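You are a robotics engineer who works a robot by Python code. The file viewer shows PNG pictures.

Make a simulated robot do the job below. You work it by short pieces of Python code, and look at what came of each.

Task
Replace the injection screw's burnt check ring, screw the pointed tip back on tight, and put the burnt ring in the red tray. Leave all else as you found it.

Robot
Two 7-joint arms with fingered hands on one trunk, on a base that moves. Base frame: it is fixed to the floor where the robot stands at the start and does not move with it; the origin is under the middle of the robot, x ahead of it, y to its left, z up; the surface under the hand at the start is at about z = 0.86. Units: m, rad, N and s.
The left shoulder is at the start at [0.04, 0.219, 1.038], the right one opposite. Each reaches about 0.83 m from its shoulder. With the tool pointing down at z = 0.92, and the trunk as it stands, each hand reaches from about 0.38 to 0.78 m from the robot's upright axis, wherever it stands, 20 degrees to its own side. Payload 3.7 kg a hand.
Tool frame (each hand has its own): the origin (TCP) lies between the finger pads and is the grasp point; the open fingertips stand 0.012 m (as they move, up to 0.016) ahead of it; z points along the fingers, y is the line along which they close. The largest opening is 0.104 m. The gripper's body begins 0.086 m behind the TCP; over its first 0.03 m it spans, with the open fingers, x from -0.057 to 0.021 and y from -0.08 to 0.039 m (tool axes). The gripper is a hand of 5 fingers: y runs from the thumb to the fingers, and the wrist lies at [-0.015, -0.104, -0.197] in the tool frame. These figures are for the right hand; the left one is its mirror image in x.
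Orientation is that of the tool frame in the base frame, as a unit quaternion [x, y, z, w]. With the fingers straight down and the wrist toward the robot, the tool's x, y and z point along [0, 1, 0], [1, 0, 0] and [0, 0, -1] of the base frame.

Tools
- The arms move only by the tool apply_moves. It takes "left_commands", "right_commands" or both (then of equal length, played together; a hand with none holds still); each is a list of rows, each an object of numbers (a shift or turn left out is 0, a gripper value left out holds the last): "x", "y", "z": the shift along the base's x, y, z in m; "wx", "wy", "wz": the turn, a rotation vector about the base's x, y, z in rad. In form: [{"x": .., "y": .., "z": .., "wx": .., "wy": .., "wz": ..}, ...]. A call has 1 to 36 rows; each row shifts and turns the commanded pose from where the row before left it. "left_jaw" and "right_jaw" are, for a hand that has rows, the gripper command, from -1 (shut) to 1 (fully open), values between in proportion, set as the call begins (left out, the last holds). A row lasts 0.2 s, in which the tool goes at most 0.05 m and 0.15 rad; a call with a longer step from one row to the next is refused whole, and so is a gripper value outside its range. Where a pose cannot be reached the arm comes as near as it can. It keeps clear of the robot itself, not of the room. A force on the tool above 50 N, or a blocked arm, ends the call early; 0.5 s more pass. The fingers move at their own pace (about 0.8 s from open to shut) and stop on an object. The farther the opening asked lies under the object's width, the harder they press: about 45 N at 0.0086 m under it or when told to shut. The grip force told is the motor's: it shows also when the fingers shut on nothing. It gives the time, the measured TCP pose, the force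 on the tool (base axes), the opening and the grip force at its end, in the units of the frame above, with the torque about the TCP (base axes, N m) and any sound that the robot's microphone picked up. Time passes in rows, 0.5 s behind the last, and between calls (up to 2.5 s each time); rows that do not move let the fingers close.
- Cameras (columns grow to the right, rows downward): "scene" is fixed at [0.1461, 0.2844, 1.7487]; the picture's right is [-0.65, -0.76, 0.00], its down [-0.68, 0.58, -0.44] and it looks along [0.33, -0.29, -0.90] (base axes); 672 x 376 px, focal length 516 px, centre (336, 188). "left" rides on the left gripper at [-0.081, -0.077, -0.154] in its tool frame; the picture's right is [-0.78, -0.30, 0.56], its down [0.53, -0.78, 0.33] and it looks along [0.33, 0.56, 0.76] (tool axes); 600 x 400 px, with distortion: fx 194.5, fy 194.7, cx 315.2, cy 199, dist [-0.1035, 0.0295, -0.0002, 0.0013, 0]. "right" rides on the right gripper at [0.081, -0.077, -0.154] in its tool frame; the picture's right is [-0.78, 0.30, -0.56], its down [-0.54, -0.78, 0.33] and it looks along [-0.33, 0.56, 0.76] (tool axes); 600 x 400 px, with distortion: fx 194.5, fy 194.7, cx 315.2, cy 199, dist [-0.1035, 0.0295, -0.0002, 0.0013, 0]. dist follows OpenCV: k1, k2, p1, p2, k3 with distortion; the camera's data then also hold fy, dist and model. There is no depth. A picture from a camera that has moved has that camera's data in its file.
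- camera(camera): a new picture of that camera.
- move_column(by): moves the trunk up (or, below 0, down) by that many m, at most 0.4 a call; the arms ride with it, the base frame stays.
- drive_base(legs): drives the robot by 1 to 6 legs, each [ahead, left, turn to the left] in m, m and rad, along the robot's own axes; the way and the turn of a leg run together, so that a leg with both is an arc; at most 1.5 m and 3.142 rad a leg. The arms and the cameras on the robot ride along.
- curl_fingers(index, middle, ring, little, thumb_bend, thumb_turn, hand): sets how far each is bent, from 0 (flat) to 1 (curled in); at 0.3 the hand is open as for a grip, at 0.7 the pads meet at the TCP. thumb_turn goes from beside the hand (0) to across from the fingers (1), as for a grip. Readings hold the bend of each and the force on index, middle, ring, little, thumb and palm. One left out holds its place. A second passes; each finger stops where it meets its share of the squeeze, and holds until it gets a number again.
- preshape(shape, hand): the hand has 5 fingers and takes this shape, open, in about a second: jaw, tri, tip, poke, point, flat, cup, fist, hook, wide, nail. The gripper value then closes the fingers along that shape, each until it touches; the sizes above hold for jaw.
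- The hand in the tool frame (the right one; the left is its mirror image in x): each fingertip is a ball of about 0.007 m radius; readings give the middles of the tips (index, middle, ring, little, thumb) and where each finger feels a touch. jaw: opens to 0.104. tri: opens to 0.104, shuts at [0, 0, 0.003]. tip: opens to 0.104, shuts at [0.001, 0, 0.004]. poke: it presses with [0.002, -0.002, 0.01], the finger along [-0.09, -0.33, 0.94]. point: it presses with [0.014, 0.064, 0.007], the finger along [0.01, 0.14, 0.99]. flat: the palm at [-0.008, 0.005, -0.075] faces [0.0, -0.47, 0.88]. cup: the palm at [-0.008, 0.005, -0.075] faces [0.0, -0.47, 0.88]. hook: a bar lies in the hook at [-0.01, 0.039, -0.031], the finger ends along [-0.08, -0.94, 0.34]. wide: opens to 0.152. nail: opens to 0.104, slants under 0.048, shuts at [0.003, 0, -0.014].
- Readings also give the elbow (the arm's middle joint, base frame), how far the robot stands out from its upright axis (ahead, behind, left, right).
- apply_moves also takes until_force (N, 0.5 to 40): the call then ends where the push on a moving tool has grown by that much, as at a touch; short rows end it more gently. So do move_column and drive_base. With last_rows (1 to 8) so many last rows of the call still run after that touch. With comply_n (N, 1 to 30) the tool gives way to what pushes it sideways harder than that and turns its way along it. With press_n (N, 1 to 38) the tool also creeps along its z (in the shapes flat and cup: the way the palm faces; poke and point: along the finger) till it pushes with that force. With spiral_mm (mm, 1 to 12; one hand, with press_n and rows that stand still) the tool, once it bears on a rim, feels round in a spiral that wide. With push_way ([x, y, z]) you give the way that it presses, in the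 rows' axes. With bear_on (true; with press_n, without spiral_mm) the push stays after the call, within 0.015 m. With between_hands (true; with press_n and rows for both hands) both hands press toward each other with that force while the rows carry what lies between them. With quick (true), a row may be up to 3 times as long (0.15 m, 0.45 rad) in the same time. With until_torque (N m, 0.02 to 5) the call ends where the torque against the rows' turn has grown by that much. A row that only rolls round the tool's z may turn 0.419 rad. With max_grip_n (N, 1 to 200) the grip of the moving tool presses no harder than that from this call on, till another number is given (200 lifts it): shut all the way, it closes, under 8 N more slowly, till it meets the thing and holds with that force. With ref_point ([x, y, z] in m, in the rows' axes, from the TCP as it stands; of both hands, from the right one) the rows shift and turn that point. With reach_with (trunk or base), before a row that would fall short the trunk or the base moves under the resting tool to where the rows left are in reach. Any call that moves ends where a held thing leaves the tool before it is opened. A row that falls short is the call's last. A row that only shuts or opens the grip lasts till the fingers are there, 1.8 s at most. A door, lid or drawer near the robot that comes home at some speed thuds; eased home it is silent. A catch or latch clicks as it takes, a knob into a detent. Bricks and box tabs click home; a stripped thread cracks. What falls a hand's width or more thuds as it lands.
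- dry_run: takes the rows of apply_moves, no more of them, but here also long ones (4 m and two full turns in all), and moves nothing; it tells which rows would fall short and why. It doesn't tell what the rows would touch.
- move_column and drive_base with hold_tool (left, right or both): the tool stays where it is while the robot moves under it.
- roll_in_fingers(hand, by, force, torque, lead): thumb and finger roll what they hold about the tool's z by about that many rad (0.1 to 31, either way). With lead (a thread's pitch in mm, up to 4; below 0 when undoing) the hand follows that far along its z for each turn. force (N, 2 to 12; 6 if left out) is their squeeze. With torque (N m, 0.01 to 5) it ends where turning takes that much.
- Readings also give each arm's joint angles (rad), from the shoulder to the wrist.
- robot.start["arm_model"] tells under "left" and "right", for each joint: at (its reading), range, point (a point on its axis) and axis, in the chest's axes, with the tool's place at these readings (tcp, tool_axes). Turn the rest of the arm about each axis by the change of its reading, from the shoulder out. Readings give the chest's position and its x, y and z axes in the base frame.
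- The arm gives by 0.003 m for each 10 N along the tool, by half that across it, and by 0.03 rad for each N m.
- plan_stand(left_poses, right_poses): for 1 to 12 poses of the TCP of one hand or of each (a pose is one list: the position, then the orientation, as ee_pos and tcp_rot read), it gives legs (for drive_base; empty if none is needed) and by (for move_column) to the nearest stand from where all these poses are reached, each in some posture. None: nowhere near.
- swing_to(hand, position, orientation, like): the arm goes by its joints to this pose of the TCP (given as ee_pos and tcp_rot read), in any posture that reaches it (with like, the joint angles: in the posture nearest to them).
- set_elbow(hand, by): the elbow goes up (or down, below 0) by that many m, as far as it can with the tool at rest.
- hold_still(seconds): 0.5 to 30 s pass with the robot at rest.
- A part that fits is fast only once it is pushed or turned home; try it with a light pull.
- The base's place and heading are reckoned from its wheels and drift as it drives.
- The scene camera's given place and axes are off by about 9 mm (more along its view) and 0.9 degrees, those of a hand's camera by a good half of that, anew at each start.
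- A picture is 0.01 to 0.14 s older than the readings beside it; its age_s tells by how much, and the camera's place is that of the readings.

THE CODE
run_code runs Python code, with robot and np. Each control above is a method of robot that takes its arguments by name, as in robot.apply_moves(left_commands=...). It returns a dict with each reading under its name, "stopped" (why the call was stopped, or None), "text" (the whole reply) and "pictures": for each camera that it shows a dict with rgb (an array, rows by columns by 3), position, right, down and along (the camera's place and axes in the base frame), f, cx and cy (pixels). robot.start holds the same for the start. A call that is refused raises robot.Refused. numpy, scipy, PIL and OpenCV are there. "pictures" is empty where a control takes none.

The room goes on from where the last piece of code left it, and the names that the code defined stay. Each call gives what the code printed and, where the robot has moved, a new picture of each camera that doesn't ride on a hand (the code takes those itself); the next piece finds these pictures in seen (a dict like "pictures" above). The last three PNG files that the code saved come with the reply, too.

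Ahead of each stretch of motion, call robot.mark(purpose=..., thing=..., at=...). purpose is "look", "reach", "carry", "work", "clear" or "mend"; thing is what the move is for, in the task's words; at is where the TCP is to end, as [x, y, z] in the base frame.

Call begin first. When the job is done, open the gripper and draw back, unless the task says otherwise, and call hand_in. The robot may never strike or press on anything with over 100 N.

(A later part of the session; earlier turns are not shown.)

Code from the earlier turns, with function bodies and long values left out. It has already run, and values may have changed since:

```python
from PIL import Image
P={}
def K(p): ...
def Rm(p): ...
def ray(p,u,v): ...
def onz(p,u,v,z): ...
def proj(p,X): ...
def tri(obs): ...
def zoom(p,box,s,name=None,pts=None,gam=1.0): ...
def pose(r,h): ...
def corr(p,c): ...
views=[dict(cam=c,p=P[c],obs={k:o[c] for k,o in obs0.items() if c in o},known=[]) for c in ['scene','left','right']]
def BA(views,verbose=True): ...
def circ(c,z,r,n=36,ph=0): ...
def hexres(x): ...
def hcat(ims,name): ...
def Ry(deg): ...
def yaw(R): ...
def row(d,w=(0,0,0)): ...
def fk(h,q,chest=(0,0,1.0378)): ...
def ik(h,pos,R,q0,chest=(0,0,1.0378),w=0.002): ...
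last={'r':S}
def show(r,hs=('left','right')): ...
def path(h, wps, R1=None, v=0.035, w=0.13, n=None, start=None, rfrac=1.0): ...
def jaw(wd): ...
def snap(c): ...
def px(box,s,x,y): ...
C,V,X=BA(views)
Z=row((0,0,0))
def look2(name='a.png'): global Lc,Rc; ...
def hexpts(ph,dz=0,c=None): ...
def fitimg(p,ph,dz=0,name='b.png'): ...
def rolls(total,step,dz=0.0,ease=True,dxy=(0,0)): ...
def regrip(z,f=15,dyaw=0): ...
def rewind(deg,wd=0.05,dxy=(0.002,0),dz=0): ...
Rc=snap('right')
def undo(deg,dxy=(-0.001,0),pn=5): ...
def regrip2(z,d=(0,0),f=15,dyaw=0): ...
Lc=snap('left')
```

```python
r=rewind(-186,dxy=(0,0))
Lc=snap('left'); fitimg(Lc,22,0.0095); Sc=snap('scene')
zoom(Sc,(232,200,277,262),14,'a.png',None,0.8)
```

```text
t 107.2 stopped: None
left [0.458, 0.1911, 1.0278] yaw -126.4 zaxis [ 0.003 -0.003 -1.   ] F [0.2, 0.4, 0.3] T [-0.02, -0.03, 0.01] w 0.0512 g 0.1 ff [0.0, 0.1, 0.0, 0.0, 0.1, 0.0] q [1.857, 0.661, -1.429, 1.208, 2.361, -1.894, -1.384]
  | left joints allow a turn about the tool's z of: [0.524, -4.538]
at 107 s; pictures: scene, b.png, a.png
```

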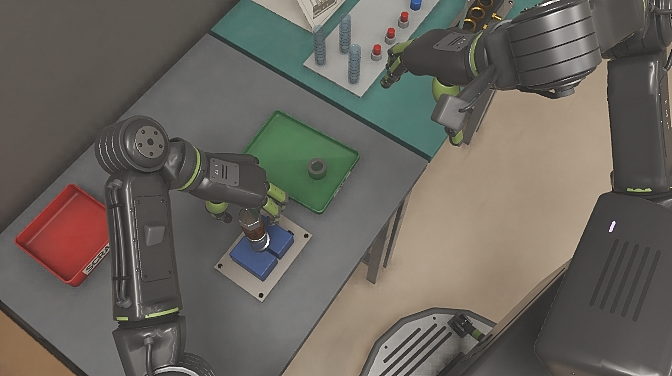

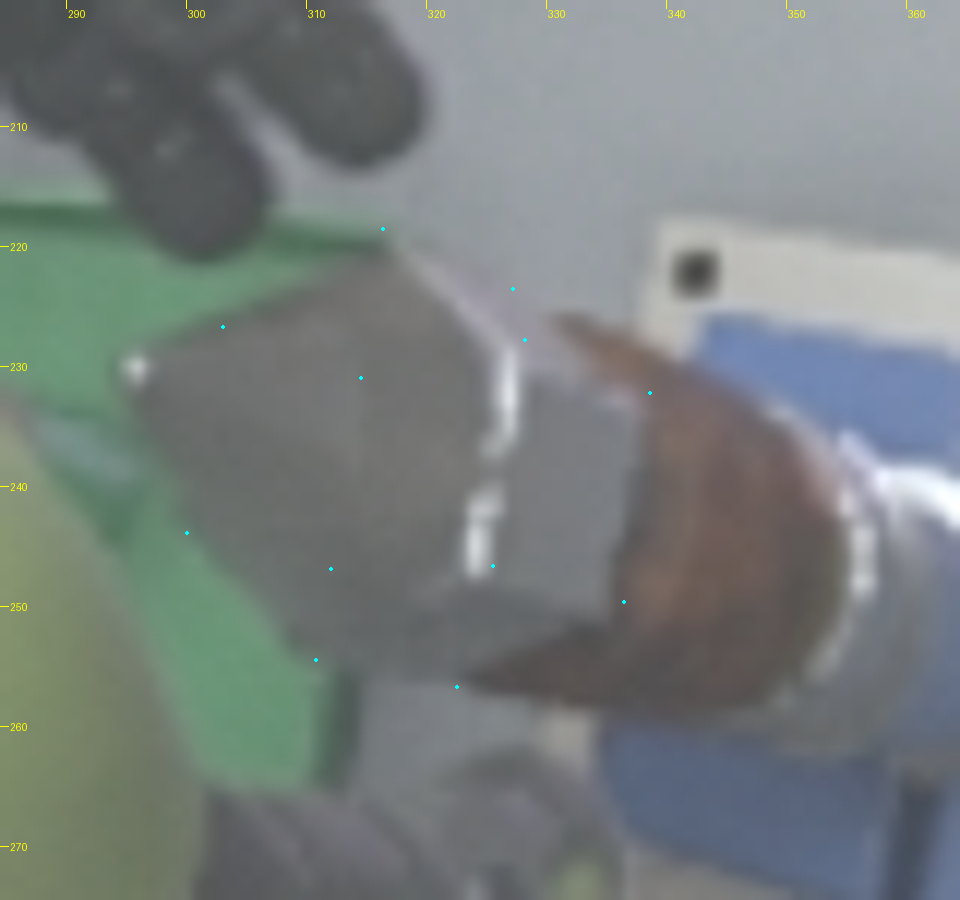

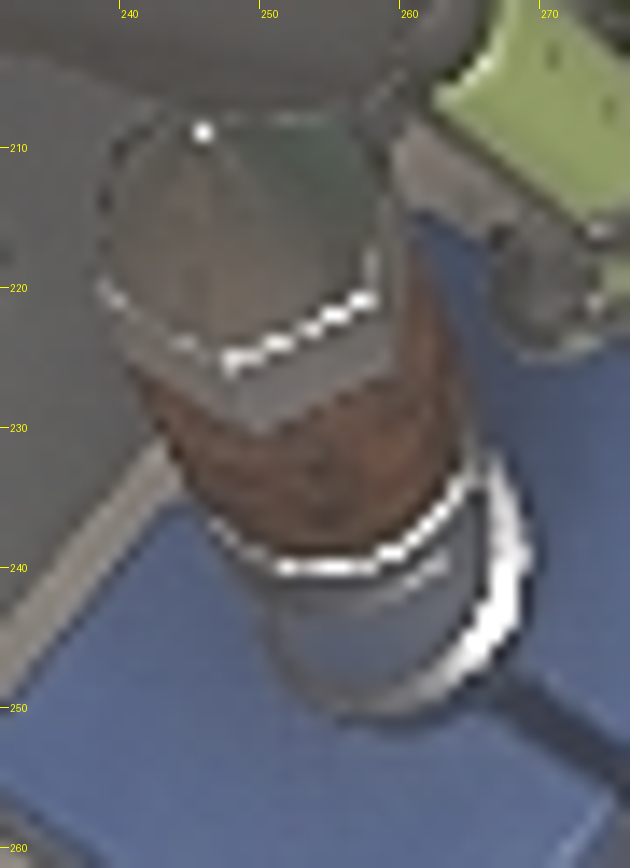

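```python
r=regrip2(1.0268,(-0.0007,0),dyaw=-3)
r=undo(188,dxy=(-0.0005,0))
look2()
```

```text
t 108.5 stopped: None
left [0.4563, 0.1907, 1.0299] yaw -129.3 zaxis [-0.001 -0.002 -1.   ] F [0.0, -1.1, 0.3] T [-0.02, 0.01, 0.01] w 0.027 g 8.2 ff [0.6, 1.5, 0.0, 0.1, 1.3, 0.0] q [1.85, 0.646, -1.426, 1.19, 2.361, -1.927, -1.421]
  | left joints allow a turn about the tool's z of: [0.524, -4.712]
[[-0.0092, 0.0199, 0.003], [0.0092, 0.0213, 0.0038], [0.025, -0.007, -0.0546], [0.0366, -0.0077, -0.0617], [-0.0003, -0.0214, 0.0027]] [[-0.0087, 0.0138, 0.0039], [0.008, 0.0152, 0.0038], None, None, [-0.0009, -0.015, 0.0033]]
t 114.2 stopped: None
left [0.4565, 0.1913, 1.0432] yaw 58.6 zaxis [-0.004 -0.007 -1.   ] F [-0.1, 0.6, -1.0] T [-0.02, 0.03, 0.02] w 0.0244 g 14.8 ff [7.9, 6.7, 0.0, 0.0, 14.1, 0.1] q [2.192, 0.571, -1.7, 1.773, 1.564, -2.03, 2.059]
  | left joints allow a turn about the tool's z of: [3.491, -1.222]
[[-0.0094, 0.0176, 0.004], [0.0092, 0.0195, 0.0032], [0.0249, -0.0047, -0.0658], [0.0369, -0.005, -0.0705], [-0.0014, -0.0216, 0.0029]] [[-0.008, 0.0142, 0.0047], [0.0074, 0.0149, 0.0033], None, None, [-0.0005, -0.015, 0.0034]]
at 114 s; pictures: scene, a.png
```

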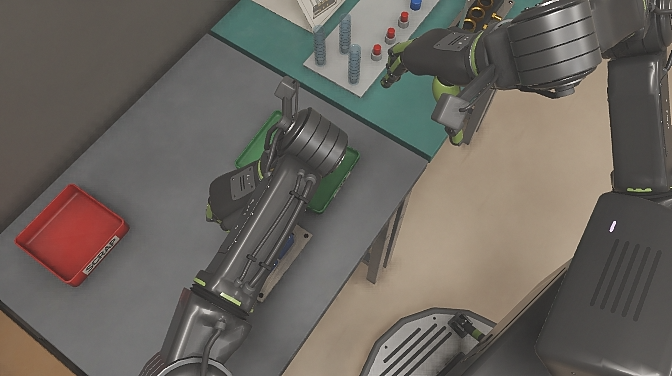

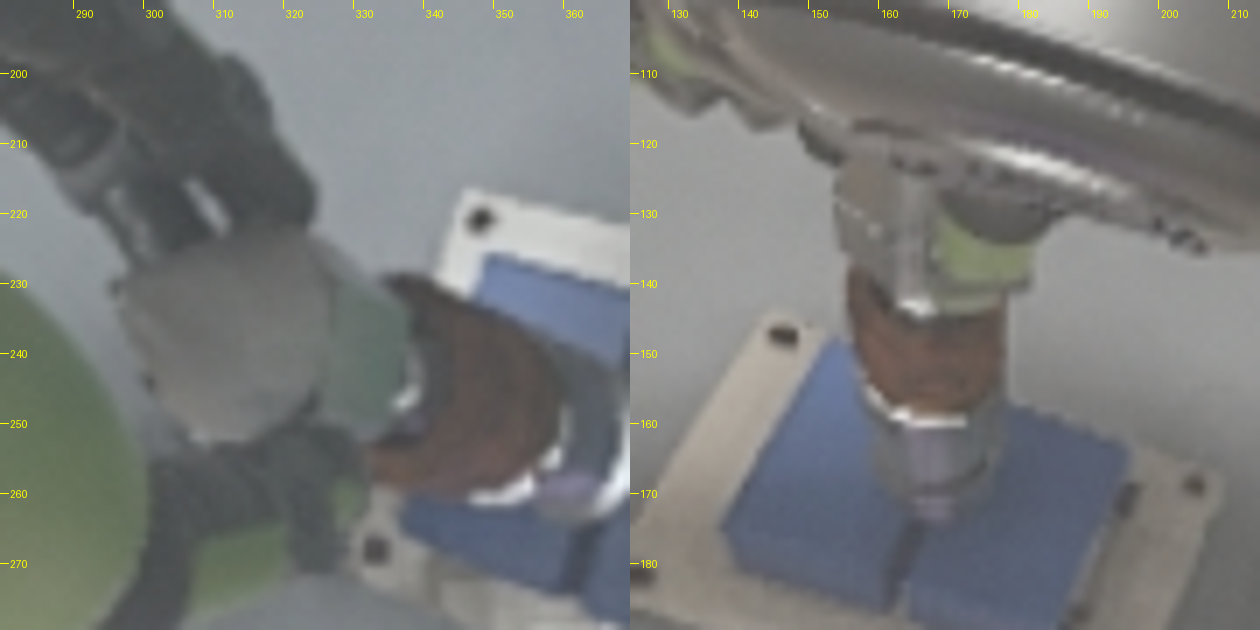

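```python
r_free=r; Lfree=Lc
hcat([zoom(Lc,(305,215,370,275),11,None,None,0.6),zoom(Rc,(145,115,190,175),11,None,None,0.6)],'a.png')
d=robot.dry_run(left_commands=[row((0,0,0.06),(0,0,np.radians(-60)))]); print(d['text'])
d=robot.dry_run(left_commands=[row((0,0,0.06),(0,0,0))]); print(d['text'])
```

```text
every row is in reach
left fingertips at the last pose, as now bent (base frame): [[0.475, 0.181, 1.1], [0.477, 0.199, 1.101], [0.454, 0.216, 1.17], [0.453, 0.228, 1.174], [0.436, 0.19, 1.101]]
every row is in reach
left fingertips at the last pose, as now bent (base frame): [[0.474, 0.201, 1.1], [0.459, 0.213, 1.101], [0.434, 0.201, 1.17], [0.423, 0.206, 1.174], [0.447, 0.172, 1.101]]
at 114 s; pictures: scene, a.png
```

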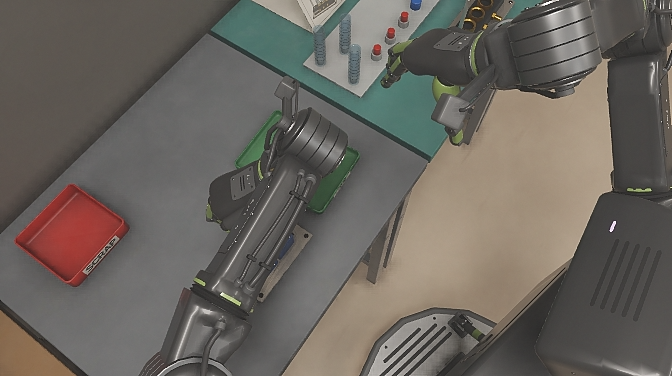

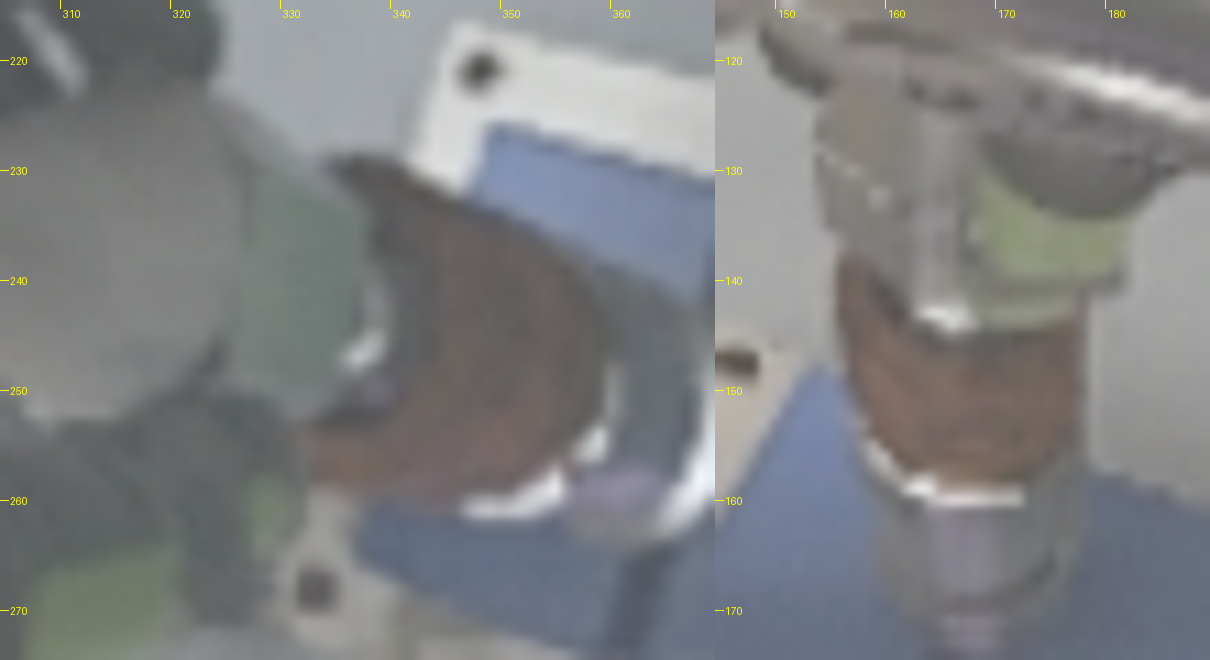

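```python
Q0=corr(P['scene'],C['scene']+V[0])
for uv in [(429,162),(281,375),(319,211.3),(358.5,154),(311.5,234.5),(261,301.5)]: print(uv,onz(Q0,*uv,0.86))
robot.mark(purpose='carry',thing='pointed tip',at=[0.49,0.375,1.06])
t,R=pose(last['r'],'left')
rows=path('left',[t+[0,0,0.04]],Ry(30),v=0.012)
r=robot.apply_moves(left_commands=rows); show(r,['left']); print(r['left_fingertips'],r.get('left_touch'))
Lc=snap('left'); Rc=snap('right'); Lup=Lc
hcat([zoom(Lc,(285,210,395,285),8,None,None,0.6),zoom(Rc,(140,95,195,175),8,None,None,0.6)],'a.png')
```

```text
(429, 162) [ 0.394 -0.163  0.86 ]
(281, 375) [0.272 0.297 0.86 ]
(319, 211.3) [0.453 0.066 0.86 ]
(358.5, 154) [ 0.497 -0.07   0.86 ]
(311.5, 234.5) [0.427 0.106 0.86 ]
(261, 301.5) [0.389 0.249 0.86 ]
t 115.8 stopped: None
left [0.4563, 0.1905, 1.0832] yaw 29.9 zaxis [ 0.     0.004 -1.   ] F [0.3, -0.5, -1.1] T [0.03, -0.01, -0.02] w 0.0245 g 15.3 ff [8.2, 6.6, 0.0, 0.0, 14.1, 0.1] q [2.396, 0.681, -1.801, 1.834, 1.6, -1.728, 1.546]
  | left joints allow a turn about the tool's z of: [2.793, -1.571]
[[-0.0077, 0.019, 0.0041], [0.0092, 0.0195, 0.0032], [0.0249, -0.0047, -0.0658], [0.0369, -0.005, -0.0705], [-0.0009, -0.02, 0.0032]] [[-0.0077, 0.0138, 0.0037], [0.0071, 0.0147, 0.0028], None, None, [-0.001, -0.0159, 0.0029]]
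at 116 s; pictures: scene, a.png
```

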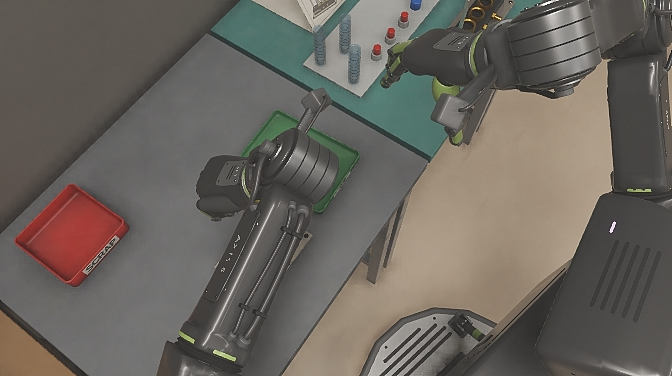

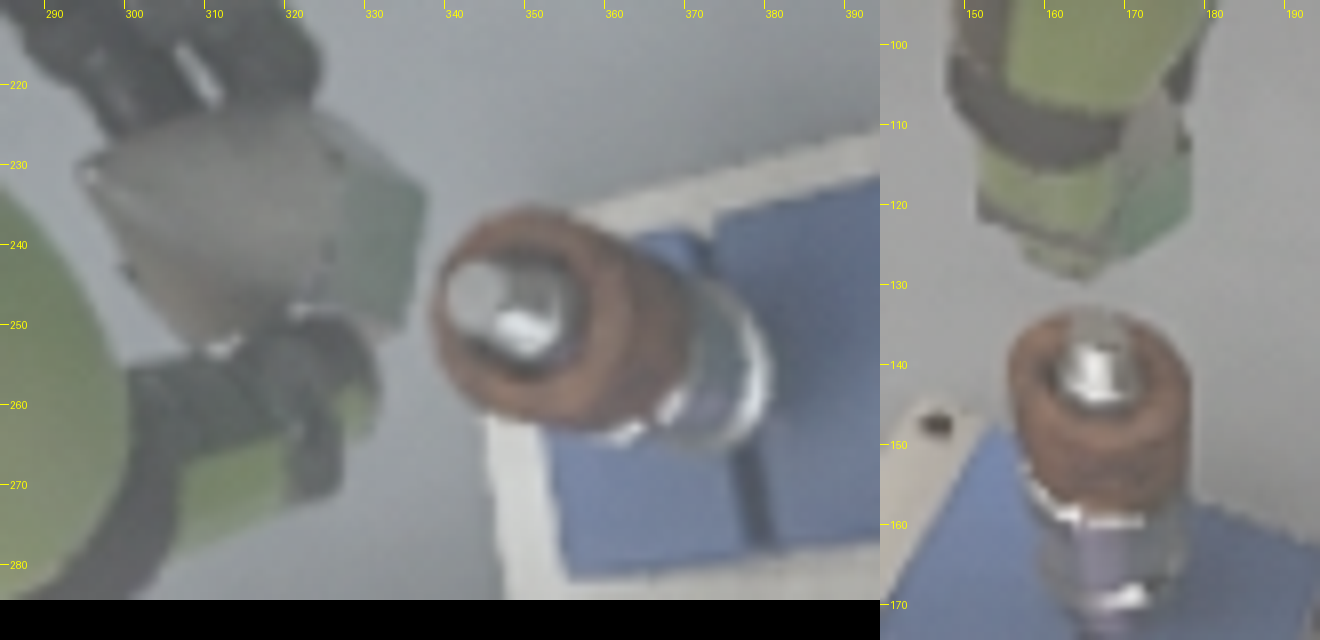

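```python
PARK=[0.49,0.38,1.06]
lrows=path('left',[[0.47,0.29,1.085],PARK],Ry(-55))
rrows=path('right',[[0.42,0.09,1.13],[0.452,0.178,1.085],[0.458,0.191,1.055]],Ry(30))
lag=7
n=max(len(lrows),lag+len(rrows)); LR=lrows+[Z]*(n-len(lrows)); RR=[Z]*lag+rrows+[Z]*(n-lag-len(rrows))
print(len(lrows),len(rrows),n)
d=robot.dry_run(left_commands=LR+[Z],right_commands=RR+[row((0,0,-0.06))]); print(d['text'])
```

```text
15 12 19
every row is in reach
left fingertips at the last pose, as now bent (base frame): [[0.494, 0.359, 1.057], [0.509, 0.369, 1.058], [0.509, 0.398, 1.127], [0.518, 0.406, 1.131], [0.478, 0.396, 1.058]]
right fingertips at the last pose, as now bent (base frame): [[0.505, 0.224, 0.994], [0.514, 0.21, 0.993], [0.523, 0.195, 0.997], [0.528, 0.181, 1.016], [0.406, 0.16, 0.995]]
at 116 s; pictures: scene
```

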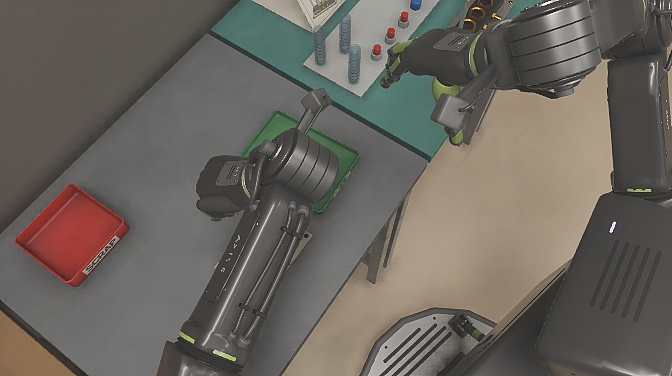

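```python
robot.mark(purpose='reach',thing='burnt check ring',at=[0.458,0.191,0.995])
show(robot.preshape(shape='tri',hand='right'),['right'])
r=robot.apply_moves(left_commands=LR,right_commands=RR,right_jaw=jaw(0.056)); show(r); print(r['right_fingertips'],r.get('left_touch'))
r4=r; L4=snap('left'); R4=snap('right')
Image.fromarray(L4['rgb']).resize((1200,800),Image.BICUBIC).save('a.png')
Image.fromarray(R4['rgb']).resize((1200,800),Image.BICUBIC).save('b.png')
```

```text
t 116.7 stopped: None
right [0.3578, -0.0399, 1.204] yaw 0.0 zaxis [-0.003  0.    -1.   ] F [0.1, 0.6, 0.0] T [0.02, 0.01, 0.0] w 0.1021 g 0.1 ff [0.0, 0.0, 0.0, 0.0, 0.0, 0.1] q [2.304, 0.34, -1.159, 1.621, -1.456, 2.007, -1.817]
t 121.7 stopped: None
left [0.4914, 0.3806, 1.0608] yaw -54.5 zaxis [-0.002 -0.007 -1.   ] F [-0.2, -0.1, -1.7] T [-0.03, 0.06, 0.01] w 0.0245 g 14.5 ff [8.2, 6.5, 0.0, 0.0, 14.0, 0.1] q [2.094, 1.098, -1.614, 1.232, 2.112, -1.562, -0.689]
right [0.4577, 0.189, 1.0589] yaw 29.8 zaxis [ 0.002  0.003 -1.   ] F [0.4, -0.1, 0.0] T [0.01, 0.02, -0.02] w 0.0548 g 0.0 ff [0.0, 0.0, 0.0, 0.0, 0.1, 0.1] q [2.103, -0.12, -1.52, 1.243, -1.574, 1.306, -2.217]
  | left joints allow a turn about the tool's z of: [0.698, -2.967]
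  | right joints allow a turn about the tool's z of: [0.524, -0.524]
[[0.0085, 0.0352, 0.0034], [-0.0092, 0.0351, 0.0024], [-0.0252, -0.0071, -0.055], [-0.0364, -0.0082, -0.0617], [-0.0001, -0.0356, 0.0023]] [[-0.0088, 0.0138, 0.0043], [0.0074, 0.0154, 0.0026], None, None, [-0.0012, -0.0153, 0.0035]]
at 122 s; pictures: scene, a.png, b.png
```

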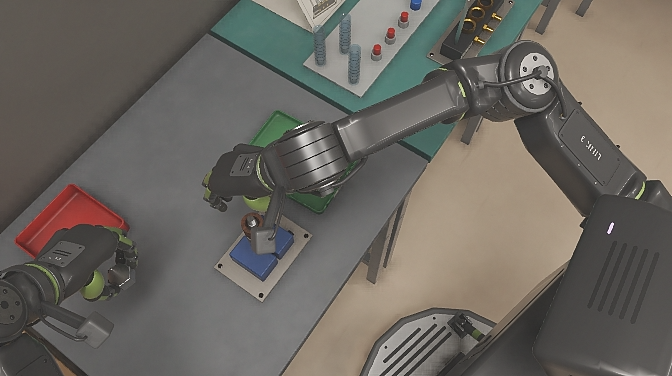

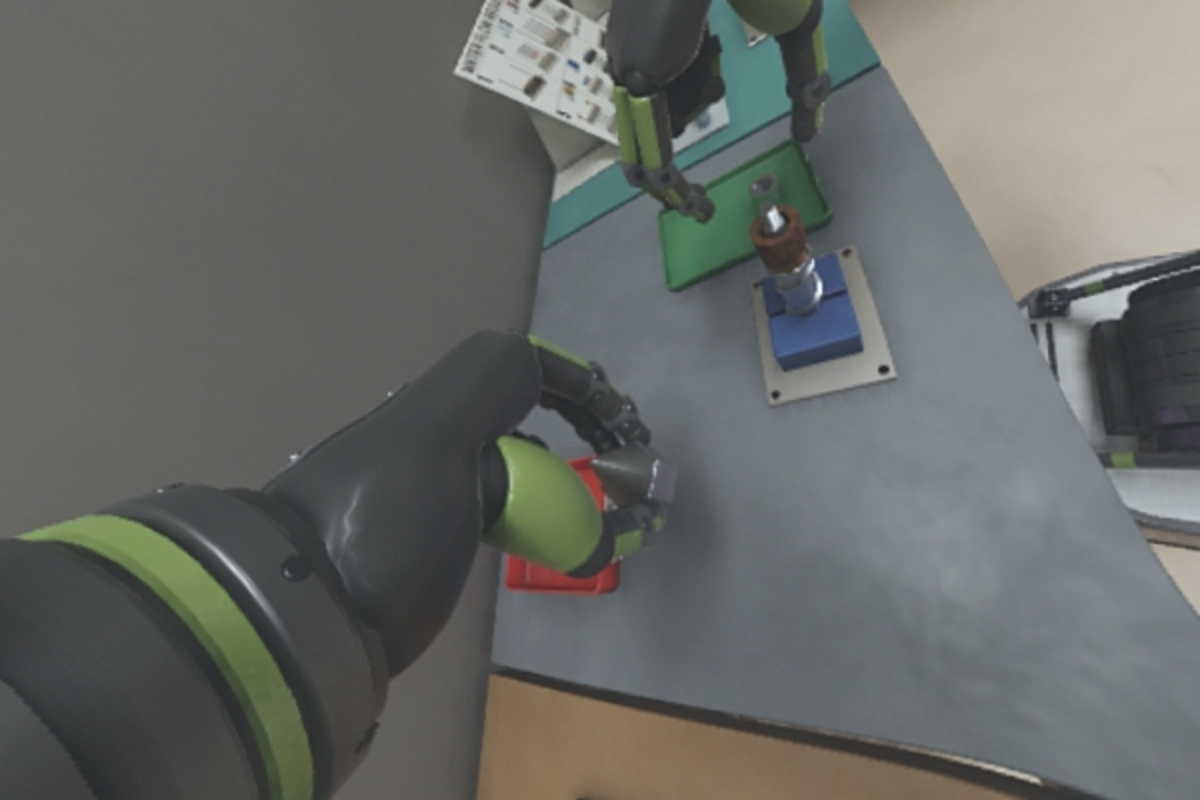

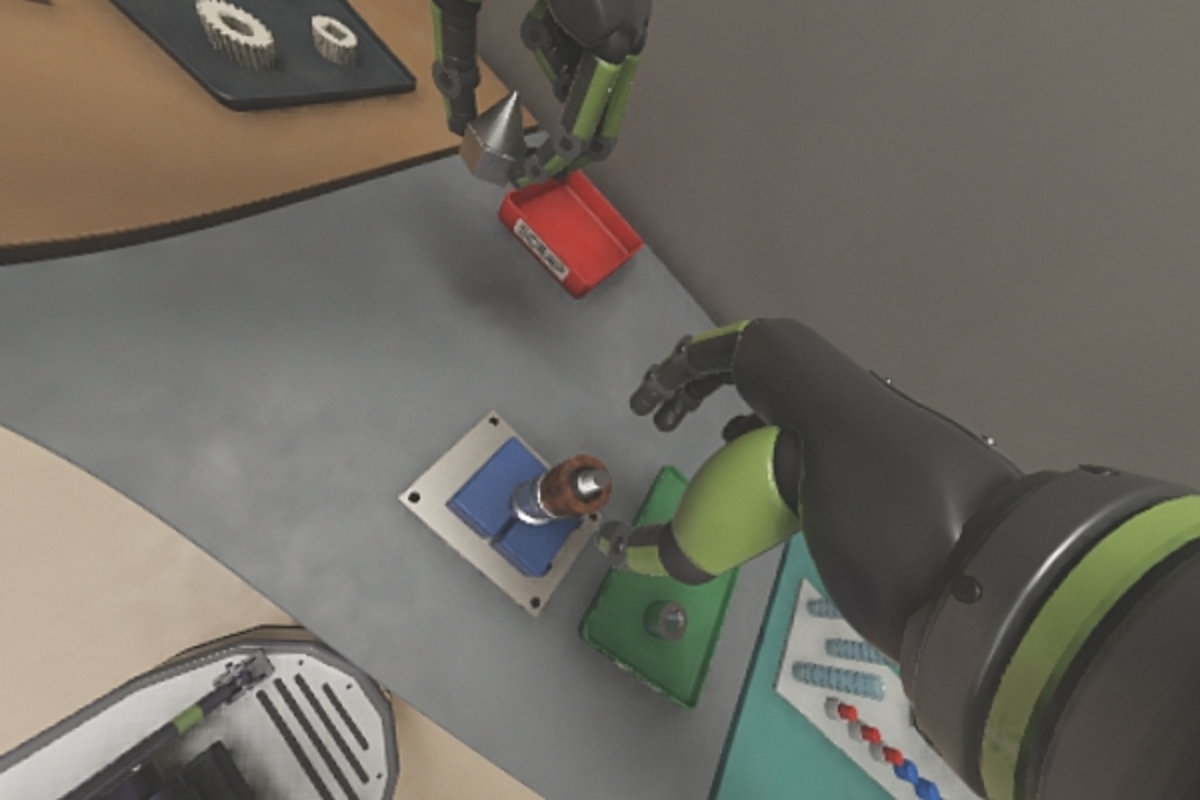

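```python
qr=corr(R4,C['right']); ql=corr(L4,C['left'])
zoom(R4,(195,200,355,330),7,'a.png',proj(qr,[X[k] for k in ['A','B','C','D','ring']]),0.7)
zoom(L4,(360,80,460,210),8,'b.png',proj(ql,[X[k] for k in ['A','B','C','D','ring']]),0.7)
hcat([zoom(R4,(270,220,315,265),14,None,None,0.6),zoom(Lup,(332,228,377,273),14,None,None,0.6)],'c.png')
```

```text
at 122 s; pictures: a.png, b.png, c.png
```

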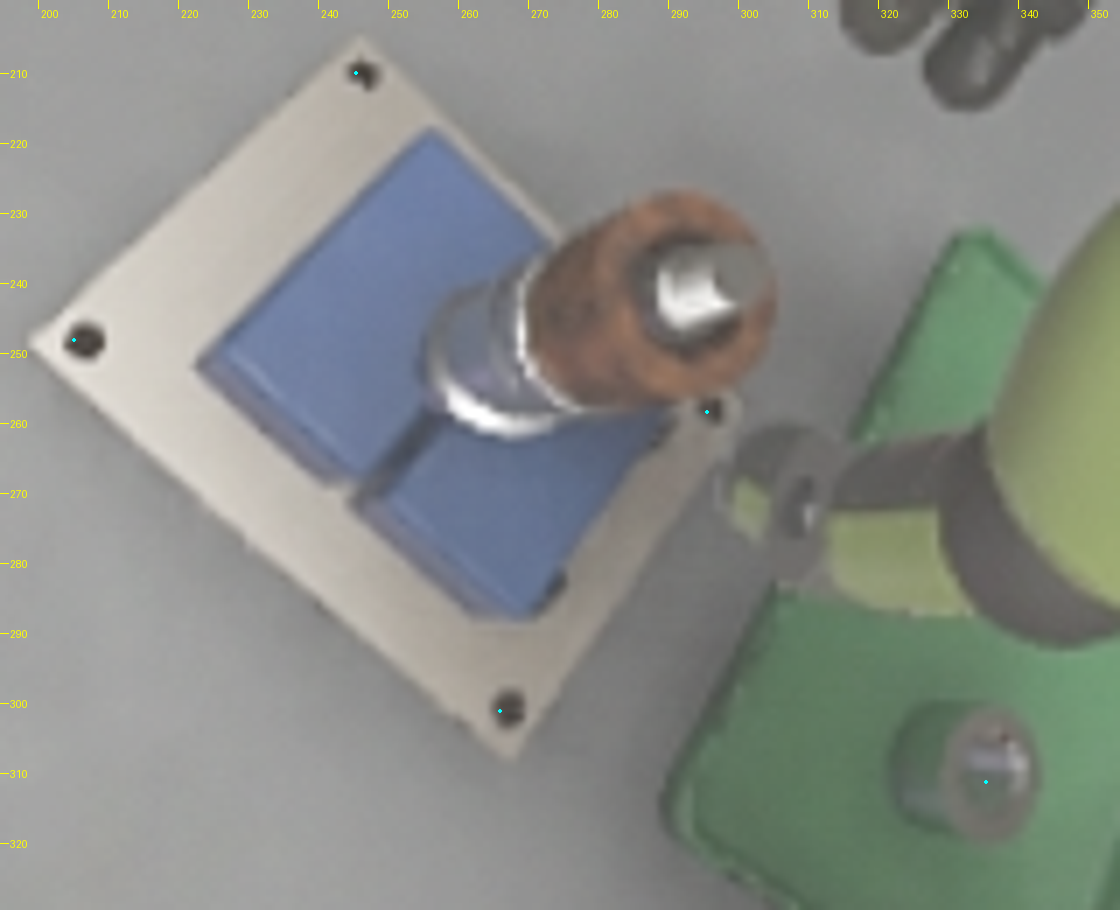

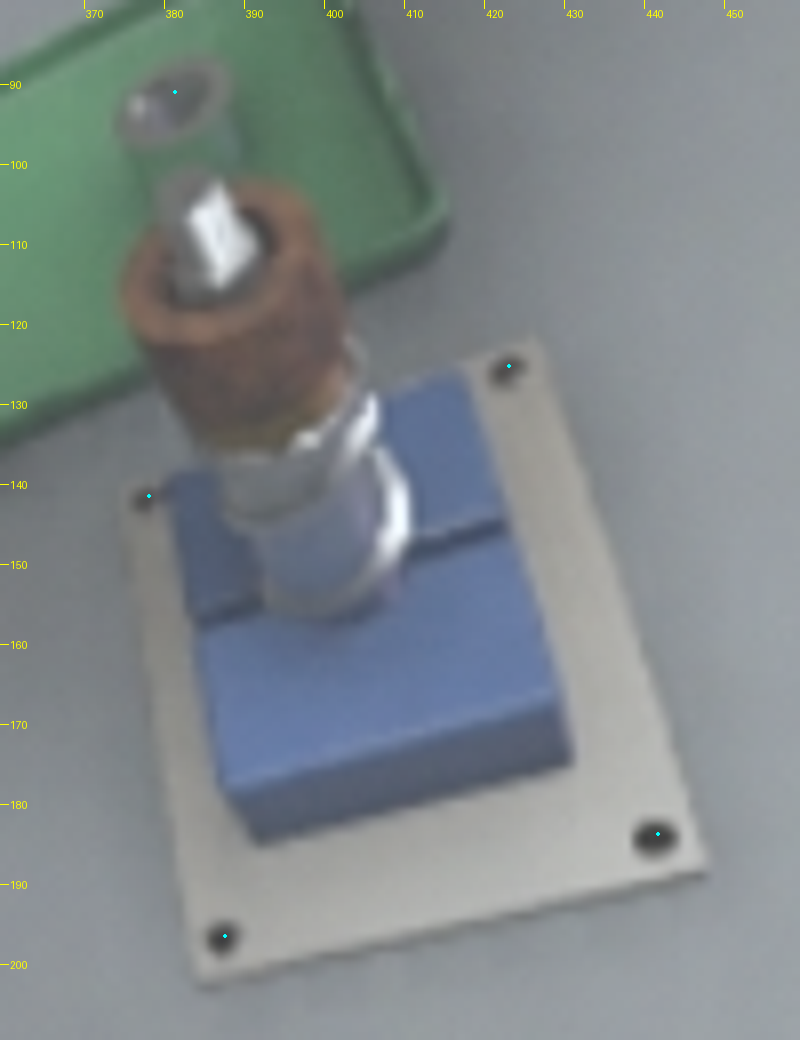

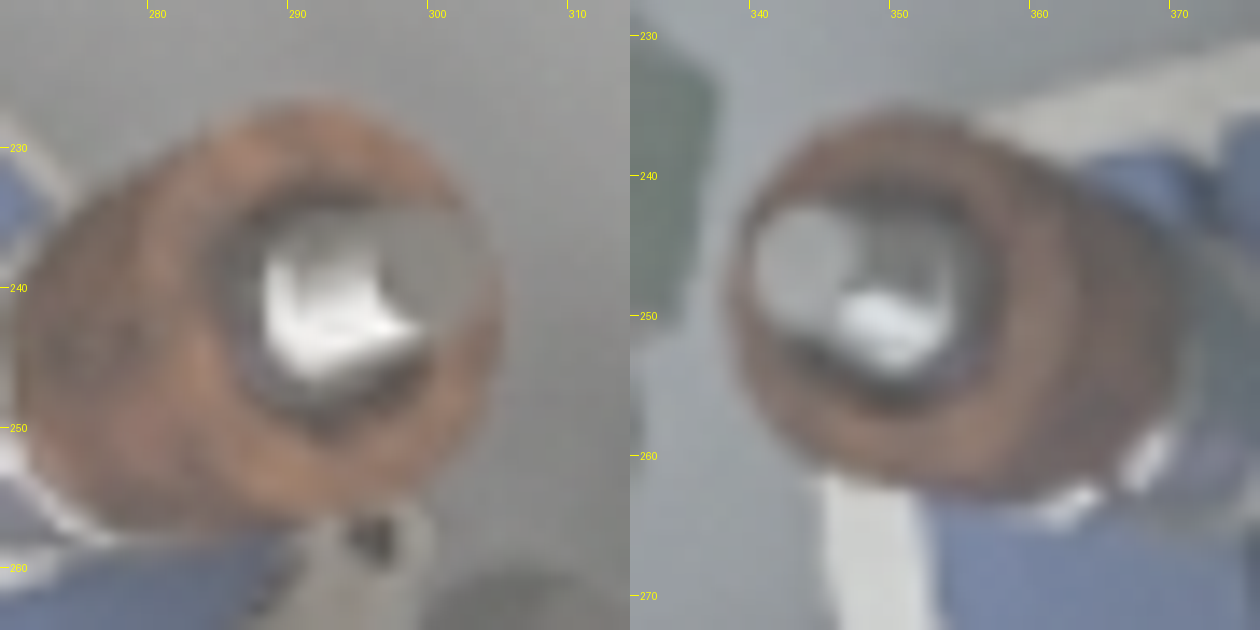

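```python
b=(195,200)
views.append(dict(cam='right',p=R4,obs={'A':px(b,7,711,410),'B':px(b,7,508,709),'C':px(b,7,84,341),'D':px(b,7,363,74),'ring':px(b,7,989,773),'stud':(299.9,238.6),'bt':(292.5,241.6)},known=[]))
b=(360,80)
views.append(dict(cam='left',p=L4,obs={'A':px(b,8,145,499),'B':px(b,8,506,370),'C':px(b,8,654,838),'D':px(b,8,223,938),'ring':px(b,8,173,101),'stud':(382.6,103.3),'bt':(386.7,112)},known=[]))
views.append(dict(cam='left',p=Lup,obs={'stud':(344,246.6),'bt':(350.7,248.9)},known=[]))
np.set_printoptions(precision=4)
C,V,X=BA(views)
for i,v in enumerate(views): print(v['cam'],V[i])
qr=corr(R4,C['right']); ql=corr(L4,C['left']+V[5])
c=X['bt']
pts=np.r_[circ(c,c[2],.017,30),circ(c,c[2]-.026,.017,30),circ(X['stud'],X['stud'][2],.005,12)]
hcat([zoom(R4,(255,215,315,270),12,None,proj(qr,pts),0.6),zoom(L4,(365,95,415,150),12,None,proj(ql,pts),0.6)],'a.png')
```

```text
cost 31.27908433054698 90
scene [ 0.0007 -0.0004  0.0032  0.0093  0.0028 -0.0009]
left [ 0.0006 -0.0006  0.0008 -0.0052  0.0017  0.0015]
right [-0.0041  0.0013 -0.0011  0.0023 -0.0051 -0.0023]
A [0.5193 0.139  0.8672] [0.0009 0.0008 0.0016]
B [0.4305 0.1158 0.8672] [0.0007 0.0008 0.0016]
C [0.3969 0.2428 0.8671] [0.0006 0.0006 0.0016]
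D [0.4858 0.2663 0.8672] [0.0007 0.0006 0.0016]
apex [0.4575 0.1911 1.0515] [0.0008 0.0006 0.0016]
bt [0.4577 0.1905 1.002 ] [0.0006 0.0006 0.0011]
gFL [0.6308 0.128  0.8715] [0.0039 0.0019 0.0067]
gNL [0.4484 0.0681 0.8722] [0.0015 0.0019 0.0044]
rFL [0.7445 0.513  0.8966] [0.004  0.003  0.0048]
rFR [0.7806 0.3841 0.8956] [0.0051 0.0023 0.006 ]
rNL [0.6184 0.4783 0.8967] [0.0027 0.0025 0.0043]
rNR [0.6529 0.3515 0.8933] [0.005  0.0035 0.0073]
ring [0.5171 0.0173 0.89  ] [0.001  0.0011 0.0018]
stud [0.458  0.1911 1.0199] [0.0006 0.0005 0.001 ]
scene [ 0.     -0.      0.      0.0003  0.0001 -0.    ]
left [0.0001 0.0001 0.0001 0.001  0.0006 0.0002]
right [ 0.0001  0.      0.     -0.0002 -0.0005  0.0005]
left [-0.0001  0.0001  0.0001 -0.0003  0.0002 -0.0006]
right [-0.0003 -0.     -0.0001  0.0003  0.0006 -0.0007]
left [-0.     -0.0002 -0.0002 -0.0011 -0.0005  0.0003]
left [ 0.     -0.0002  0.0001 -0.0009 -0.0001  0.0002]
at 122 s; pictures: a.png
```

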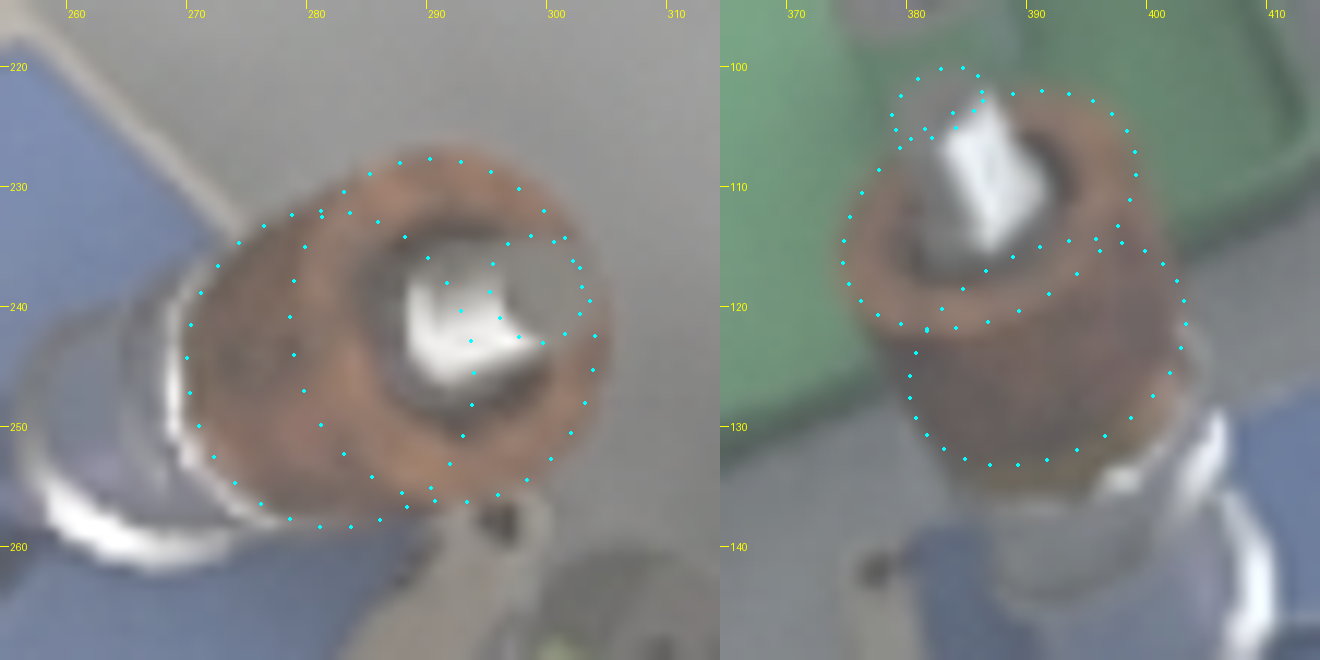

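```python
ax=np.array([0.4579,0.191])
rows=path('right',[[ax[0],ax[1],1.03],[ax[0],ax[1],0.9945]],Ry(30),v=0.02)
r=robot.apply_moves(right_commands=rows); show(r,['right']); r5=r; R5=snap('right')
r=robot.apply_moves(right_commands=[Z],right_jaw=-1,max_grip_n=15); show(r,['right']); print(r['right_fingertips'],r.get('right_touch'))
r6=r; R6=snap('right'); L6=snap('left')
hcat([zoom(R6,(265,185,355,275),8,None,None,0.6),zoom(L6,(345,70,435,160),8,None,None,0.6)],'a.png')
```

```text
t 122.9 stopped: None
right [0.458, 0.1931, 0.9942] yaw 30.3 zaxis [ 0.001  0.002 -1.   ] F [0.9, 1.2, 0.4] T [0.03, 0.01, 0.02] w 0.0548 g 0.0 ff [0.1, 0.0, 0.0, 0.0, 0.0, 0.1] q [2.016, -0.105, -1.6, 1.36, -1.667, 1.218, -2.114]
  | right joints allow a turn about the tool's z of: [0.698, -0.524]
t 125.4 stopped: None
right [0.4585, 0.1935, 0.9942] yaw 30.3 zaxis [-0.001  0.003 -1.   ] F [-0.3, 0.0, -0.6] T [-0.02, -0.05, -0.01] w 0.0288 g 10.5 ff [4.5, 4.7, 0.0, 0.0, 8.9, 0.0] q [2.016, -0.108, -1.6, 1.354, -1.665, 1.218, -2.115]
  | right joints allow a turn about the tool's z of: [0.698, -0.524]
[[0.0085, 0.0192, 0.0034], [-0.0094, 0.0199, 0.0038], [-0.0259, -0.0079, -0.0627], [-0.0362, -0.0076, -0.0683], [-0.0001, -0.0222, 0.0033]] [[0.0065, 0.0156, 0.0042], [-0.0068, 0.0159, 0.0039], None, None, [0.0004, -0.0187, 0.0033]]
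at 125 s; pictures: scene, a.png
```

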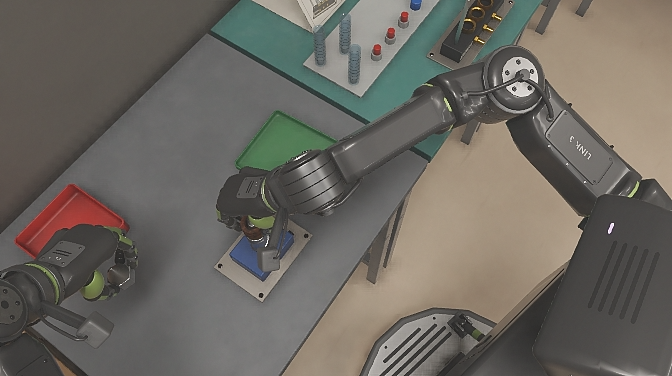

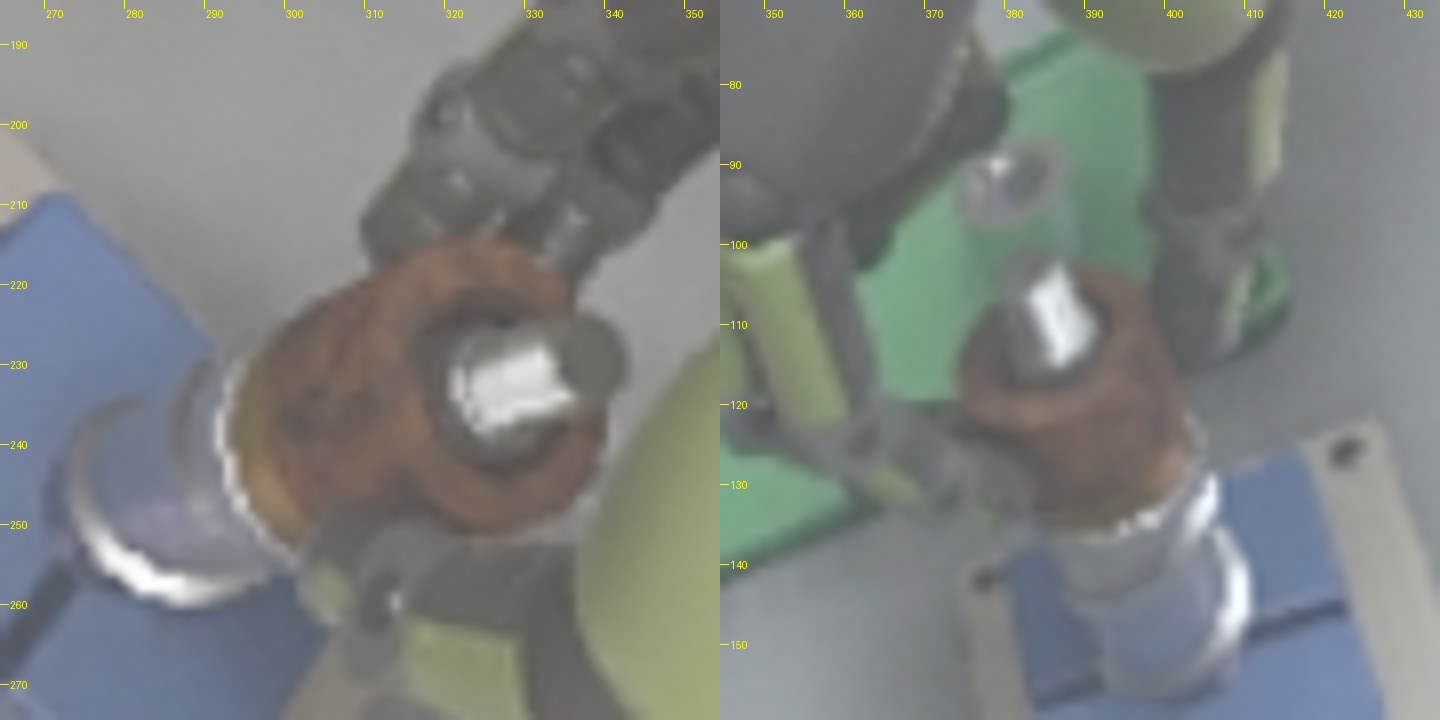

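```python
robot.mark(purpose='carry',thing='burnt check ring',at=[0.40,0.02,0.882])
r=robot.apply_moves(right_commands=[row((0,-0.001,0.005))]+[row((0,0,0.005))]*11,until_force=8); show(r,['right']); print(r['right_fingertips'],r.get('right_touch'))
r7=r; R7=snap('right'); L7=snap('left')
hcat([zoom(R7,(245,185,355,275),7,None,None,0.6),zoom(L7,(345,50,435,160),7,None,None,0.6)],'a.png')
```

```text
t 128.2 stopped: None
right [0.4579, 0.19, 1.0517] yaw 30.2 zaxis [ 0.  0. -1.] F [0.8, -0.2, -1.6] T [0.01, -0.01, -0.04] w 0.0287 g 15.1 ff [6.2, 7.6, 0.1, 0.1, 13.6, 0.1] q [2.091, -0.124, -1.522, 1.241, -1.578, 1.302, -2.222]
  | right joints allow a turn about the tool's z of: [0.524, -0.524]
[[0.0093, 0.0192, 0.0034], [-0.0091, 0.0199, 0.0034], [-0.0252, -0.0052, -0.0671], [-0.0372, -0.0063, -0.0707], [0.0001, -0.0217, 0.0017]] [[0.007, 0.0146, 0.0039], [-0.0071, 0.0155, 0.0028], None, None, [0.0007, -0.0171, 0.0019]]
at 128 s; pictures: scene, a.png
```

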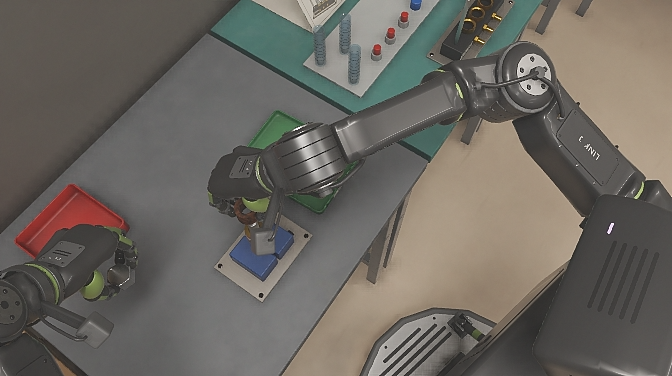

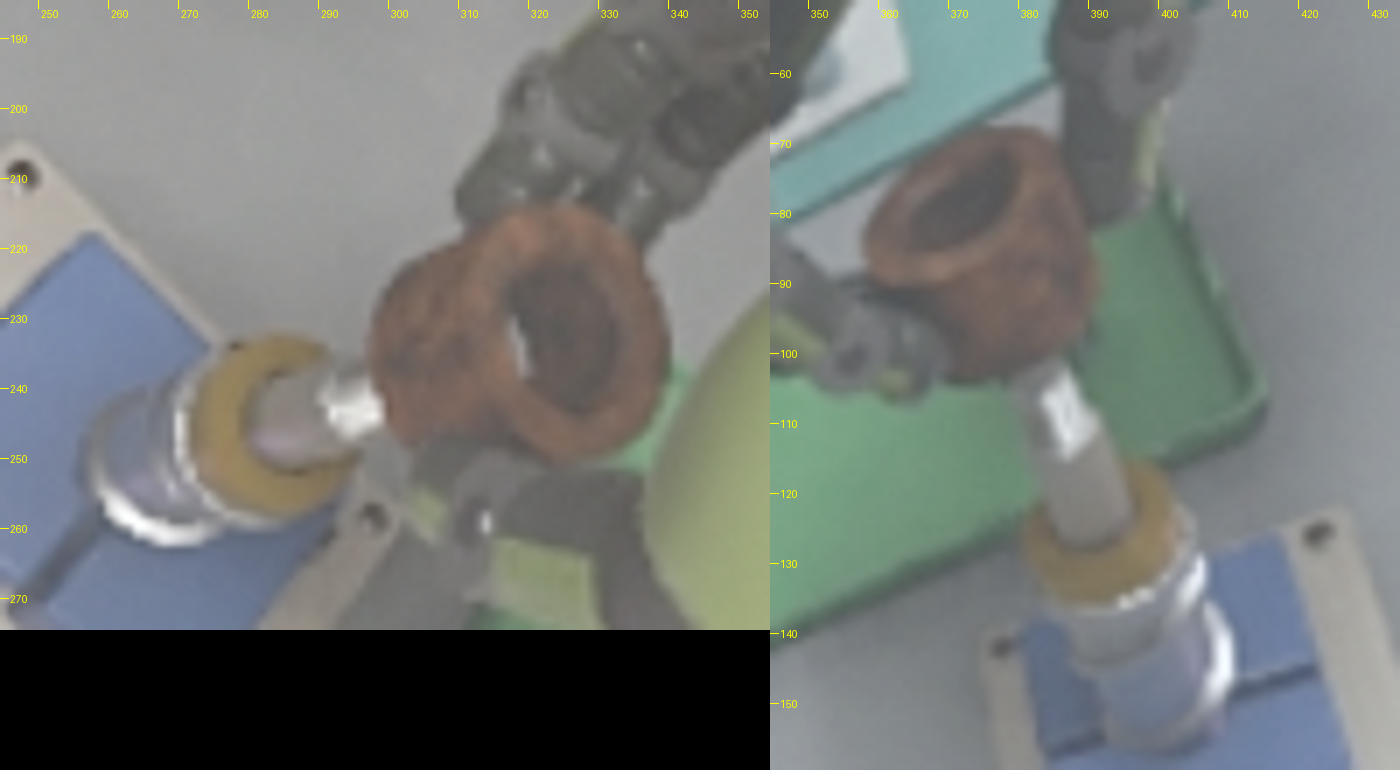

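```python
SP=np.array([0.407,0.02])
rows=path('right',[[0.445,0.14,1.055],[0.412,0.035,0.97],[SP[0],SP[1],0.892]],Ry(15))
print(len(rows),robot.dry_run(right_commands=rows+[row((0,0,-0.015)),row((0,0,0.06)),row((0.11,0,0)),row((0,0,-0.055))])['text'])
for y in [-20,-45,-70]:
    q,e=ik('left',np.array([SP[0],SP[1],0.88]),Ry(y),np.array(last['r']['left_joint angles'])); print(y,q,e)
for y in [0,20]:
    q,e=ik('left',np.array([0.685,0.425,0.885]),Ry(y),np.array(last['r']['left_joint angles'])); print(y,q,e)
```

```text
12 every row is in reach
right fingertips at the last pose, as now bent (base frame): [[0.533, 0.034, 0.879], [0.538, 0.017, 0.879], [0.518, -0.005, 0.949], [0.52, -0.016, 0.954], [0.495, 0.016, 0.881]]
-20 [ 1.6287  0.5357 -1.4877  2.1928  1.0534 -1.4663  1.3274] 7.158927289705162e-05
-45 [ 1.6486  0.6526 -1.5185  2.1435  1.2322 -1.1406  0.7979] 6.788274581840557e-05
-70 [ 1.7545  0.6811 -1.6589  2.0096  1.6379 -0.8929  0.1256] 5.118645475975057e-05
0 [ 1.7423  0.7123 -1.837   0.6955  1.7982 -0.9287 -0.0426] 2.270565680975777e-05
20 [ 1.7807  0.7049 -1.901   0.82    1.5076 -0.9654  0.5361] 4.742480615112599e-05
at 128 s; pictures: scene
```

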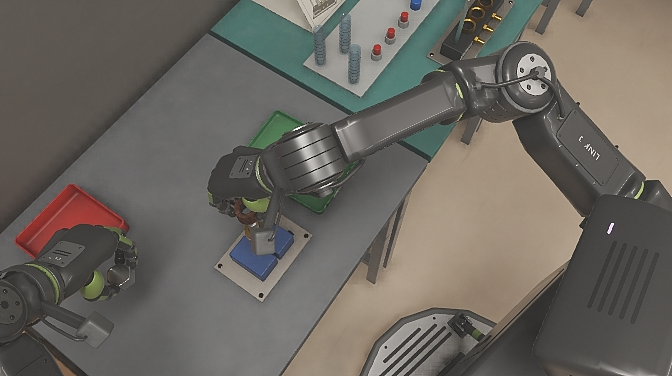

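```python
robot.mark(purpose='carry',thing='burnt check ring (stand it by until the tip is back on)',at=[SP[0],SP[1],0.879])
r=robot.apply_moves(right_commands=rows); show(r,['right'])
r=robot.apply_moves(right_commands=[row((0,0,-0.003))]*7,until_force=2.5); show(r,['right']); print(r['right_fingertips'],r.get('right_touch'))
r8=r; R8=snap('right')
zoom(R8,(245,130,385,290),6,'a.png',None,0.6)
```

```text
t 131.0 stopped: None
right [0.4086, 0.0212, 0.8925] yaw 14.8 zaxis [-0.002 -0.003 -1.   ] F [-0.2, 0.7, -1.7] T [-0.03, 0.04, -0.03] w 0.0283 g 14.8 ff [6.1, 7.6, 0.0, 0.1, 12.5, 0.0] q [1.967, 0.346, -1.78, 2.108, -1.946, 1.293, -1.534]
  | right joints allow a turn about the tool's z of: [5.585, -0.873]
t 133.1 stopped: stopped in row 7 (right hand): the force on the tool changed by as much as was asked; the commanded pose now lies on the row's line, as far along as the tool got
right [0.4065, 0.0216, 0.8755] yaw 14.8 zaxis [-0.002 -0.003 -1.   ] F [0.9, 0.1, 0.0] T [-0.05, -0.02, 0.01] w 0.0281 g 15.4 ff [6.3, 8.1, 0.0, 0.0, 12.9, 0.0] q [1.932, 0.337, -1.806, 2.115, -2.0, 1.285, -1.506]
  | right joints allow a turn about the tool's z of: [5.411, -0.873]
  | stopped in row 7 (right hand): the force on the tool changed by as much as was asked; the commanded pose now lies on the row's line, as far along as the tool got
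[[0.0092, 0.0182, 0.0029], [-0.0091, 0.0199, 0.0034], [-0.0252, -0.0052, -0.0671], [-0.0372, -0.0063, -0.0707], [0.0002, -0.0226, 0.0035]] [[0.0072, 0.0138, 0.0035], [-0.006, 0.016, 0.0039], None, None, [-0.0005, -0.0182, 0.0029]]
at 133 s; pictures: scene, a.png
```

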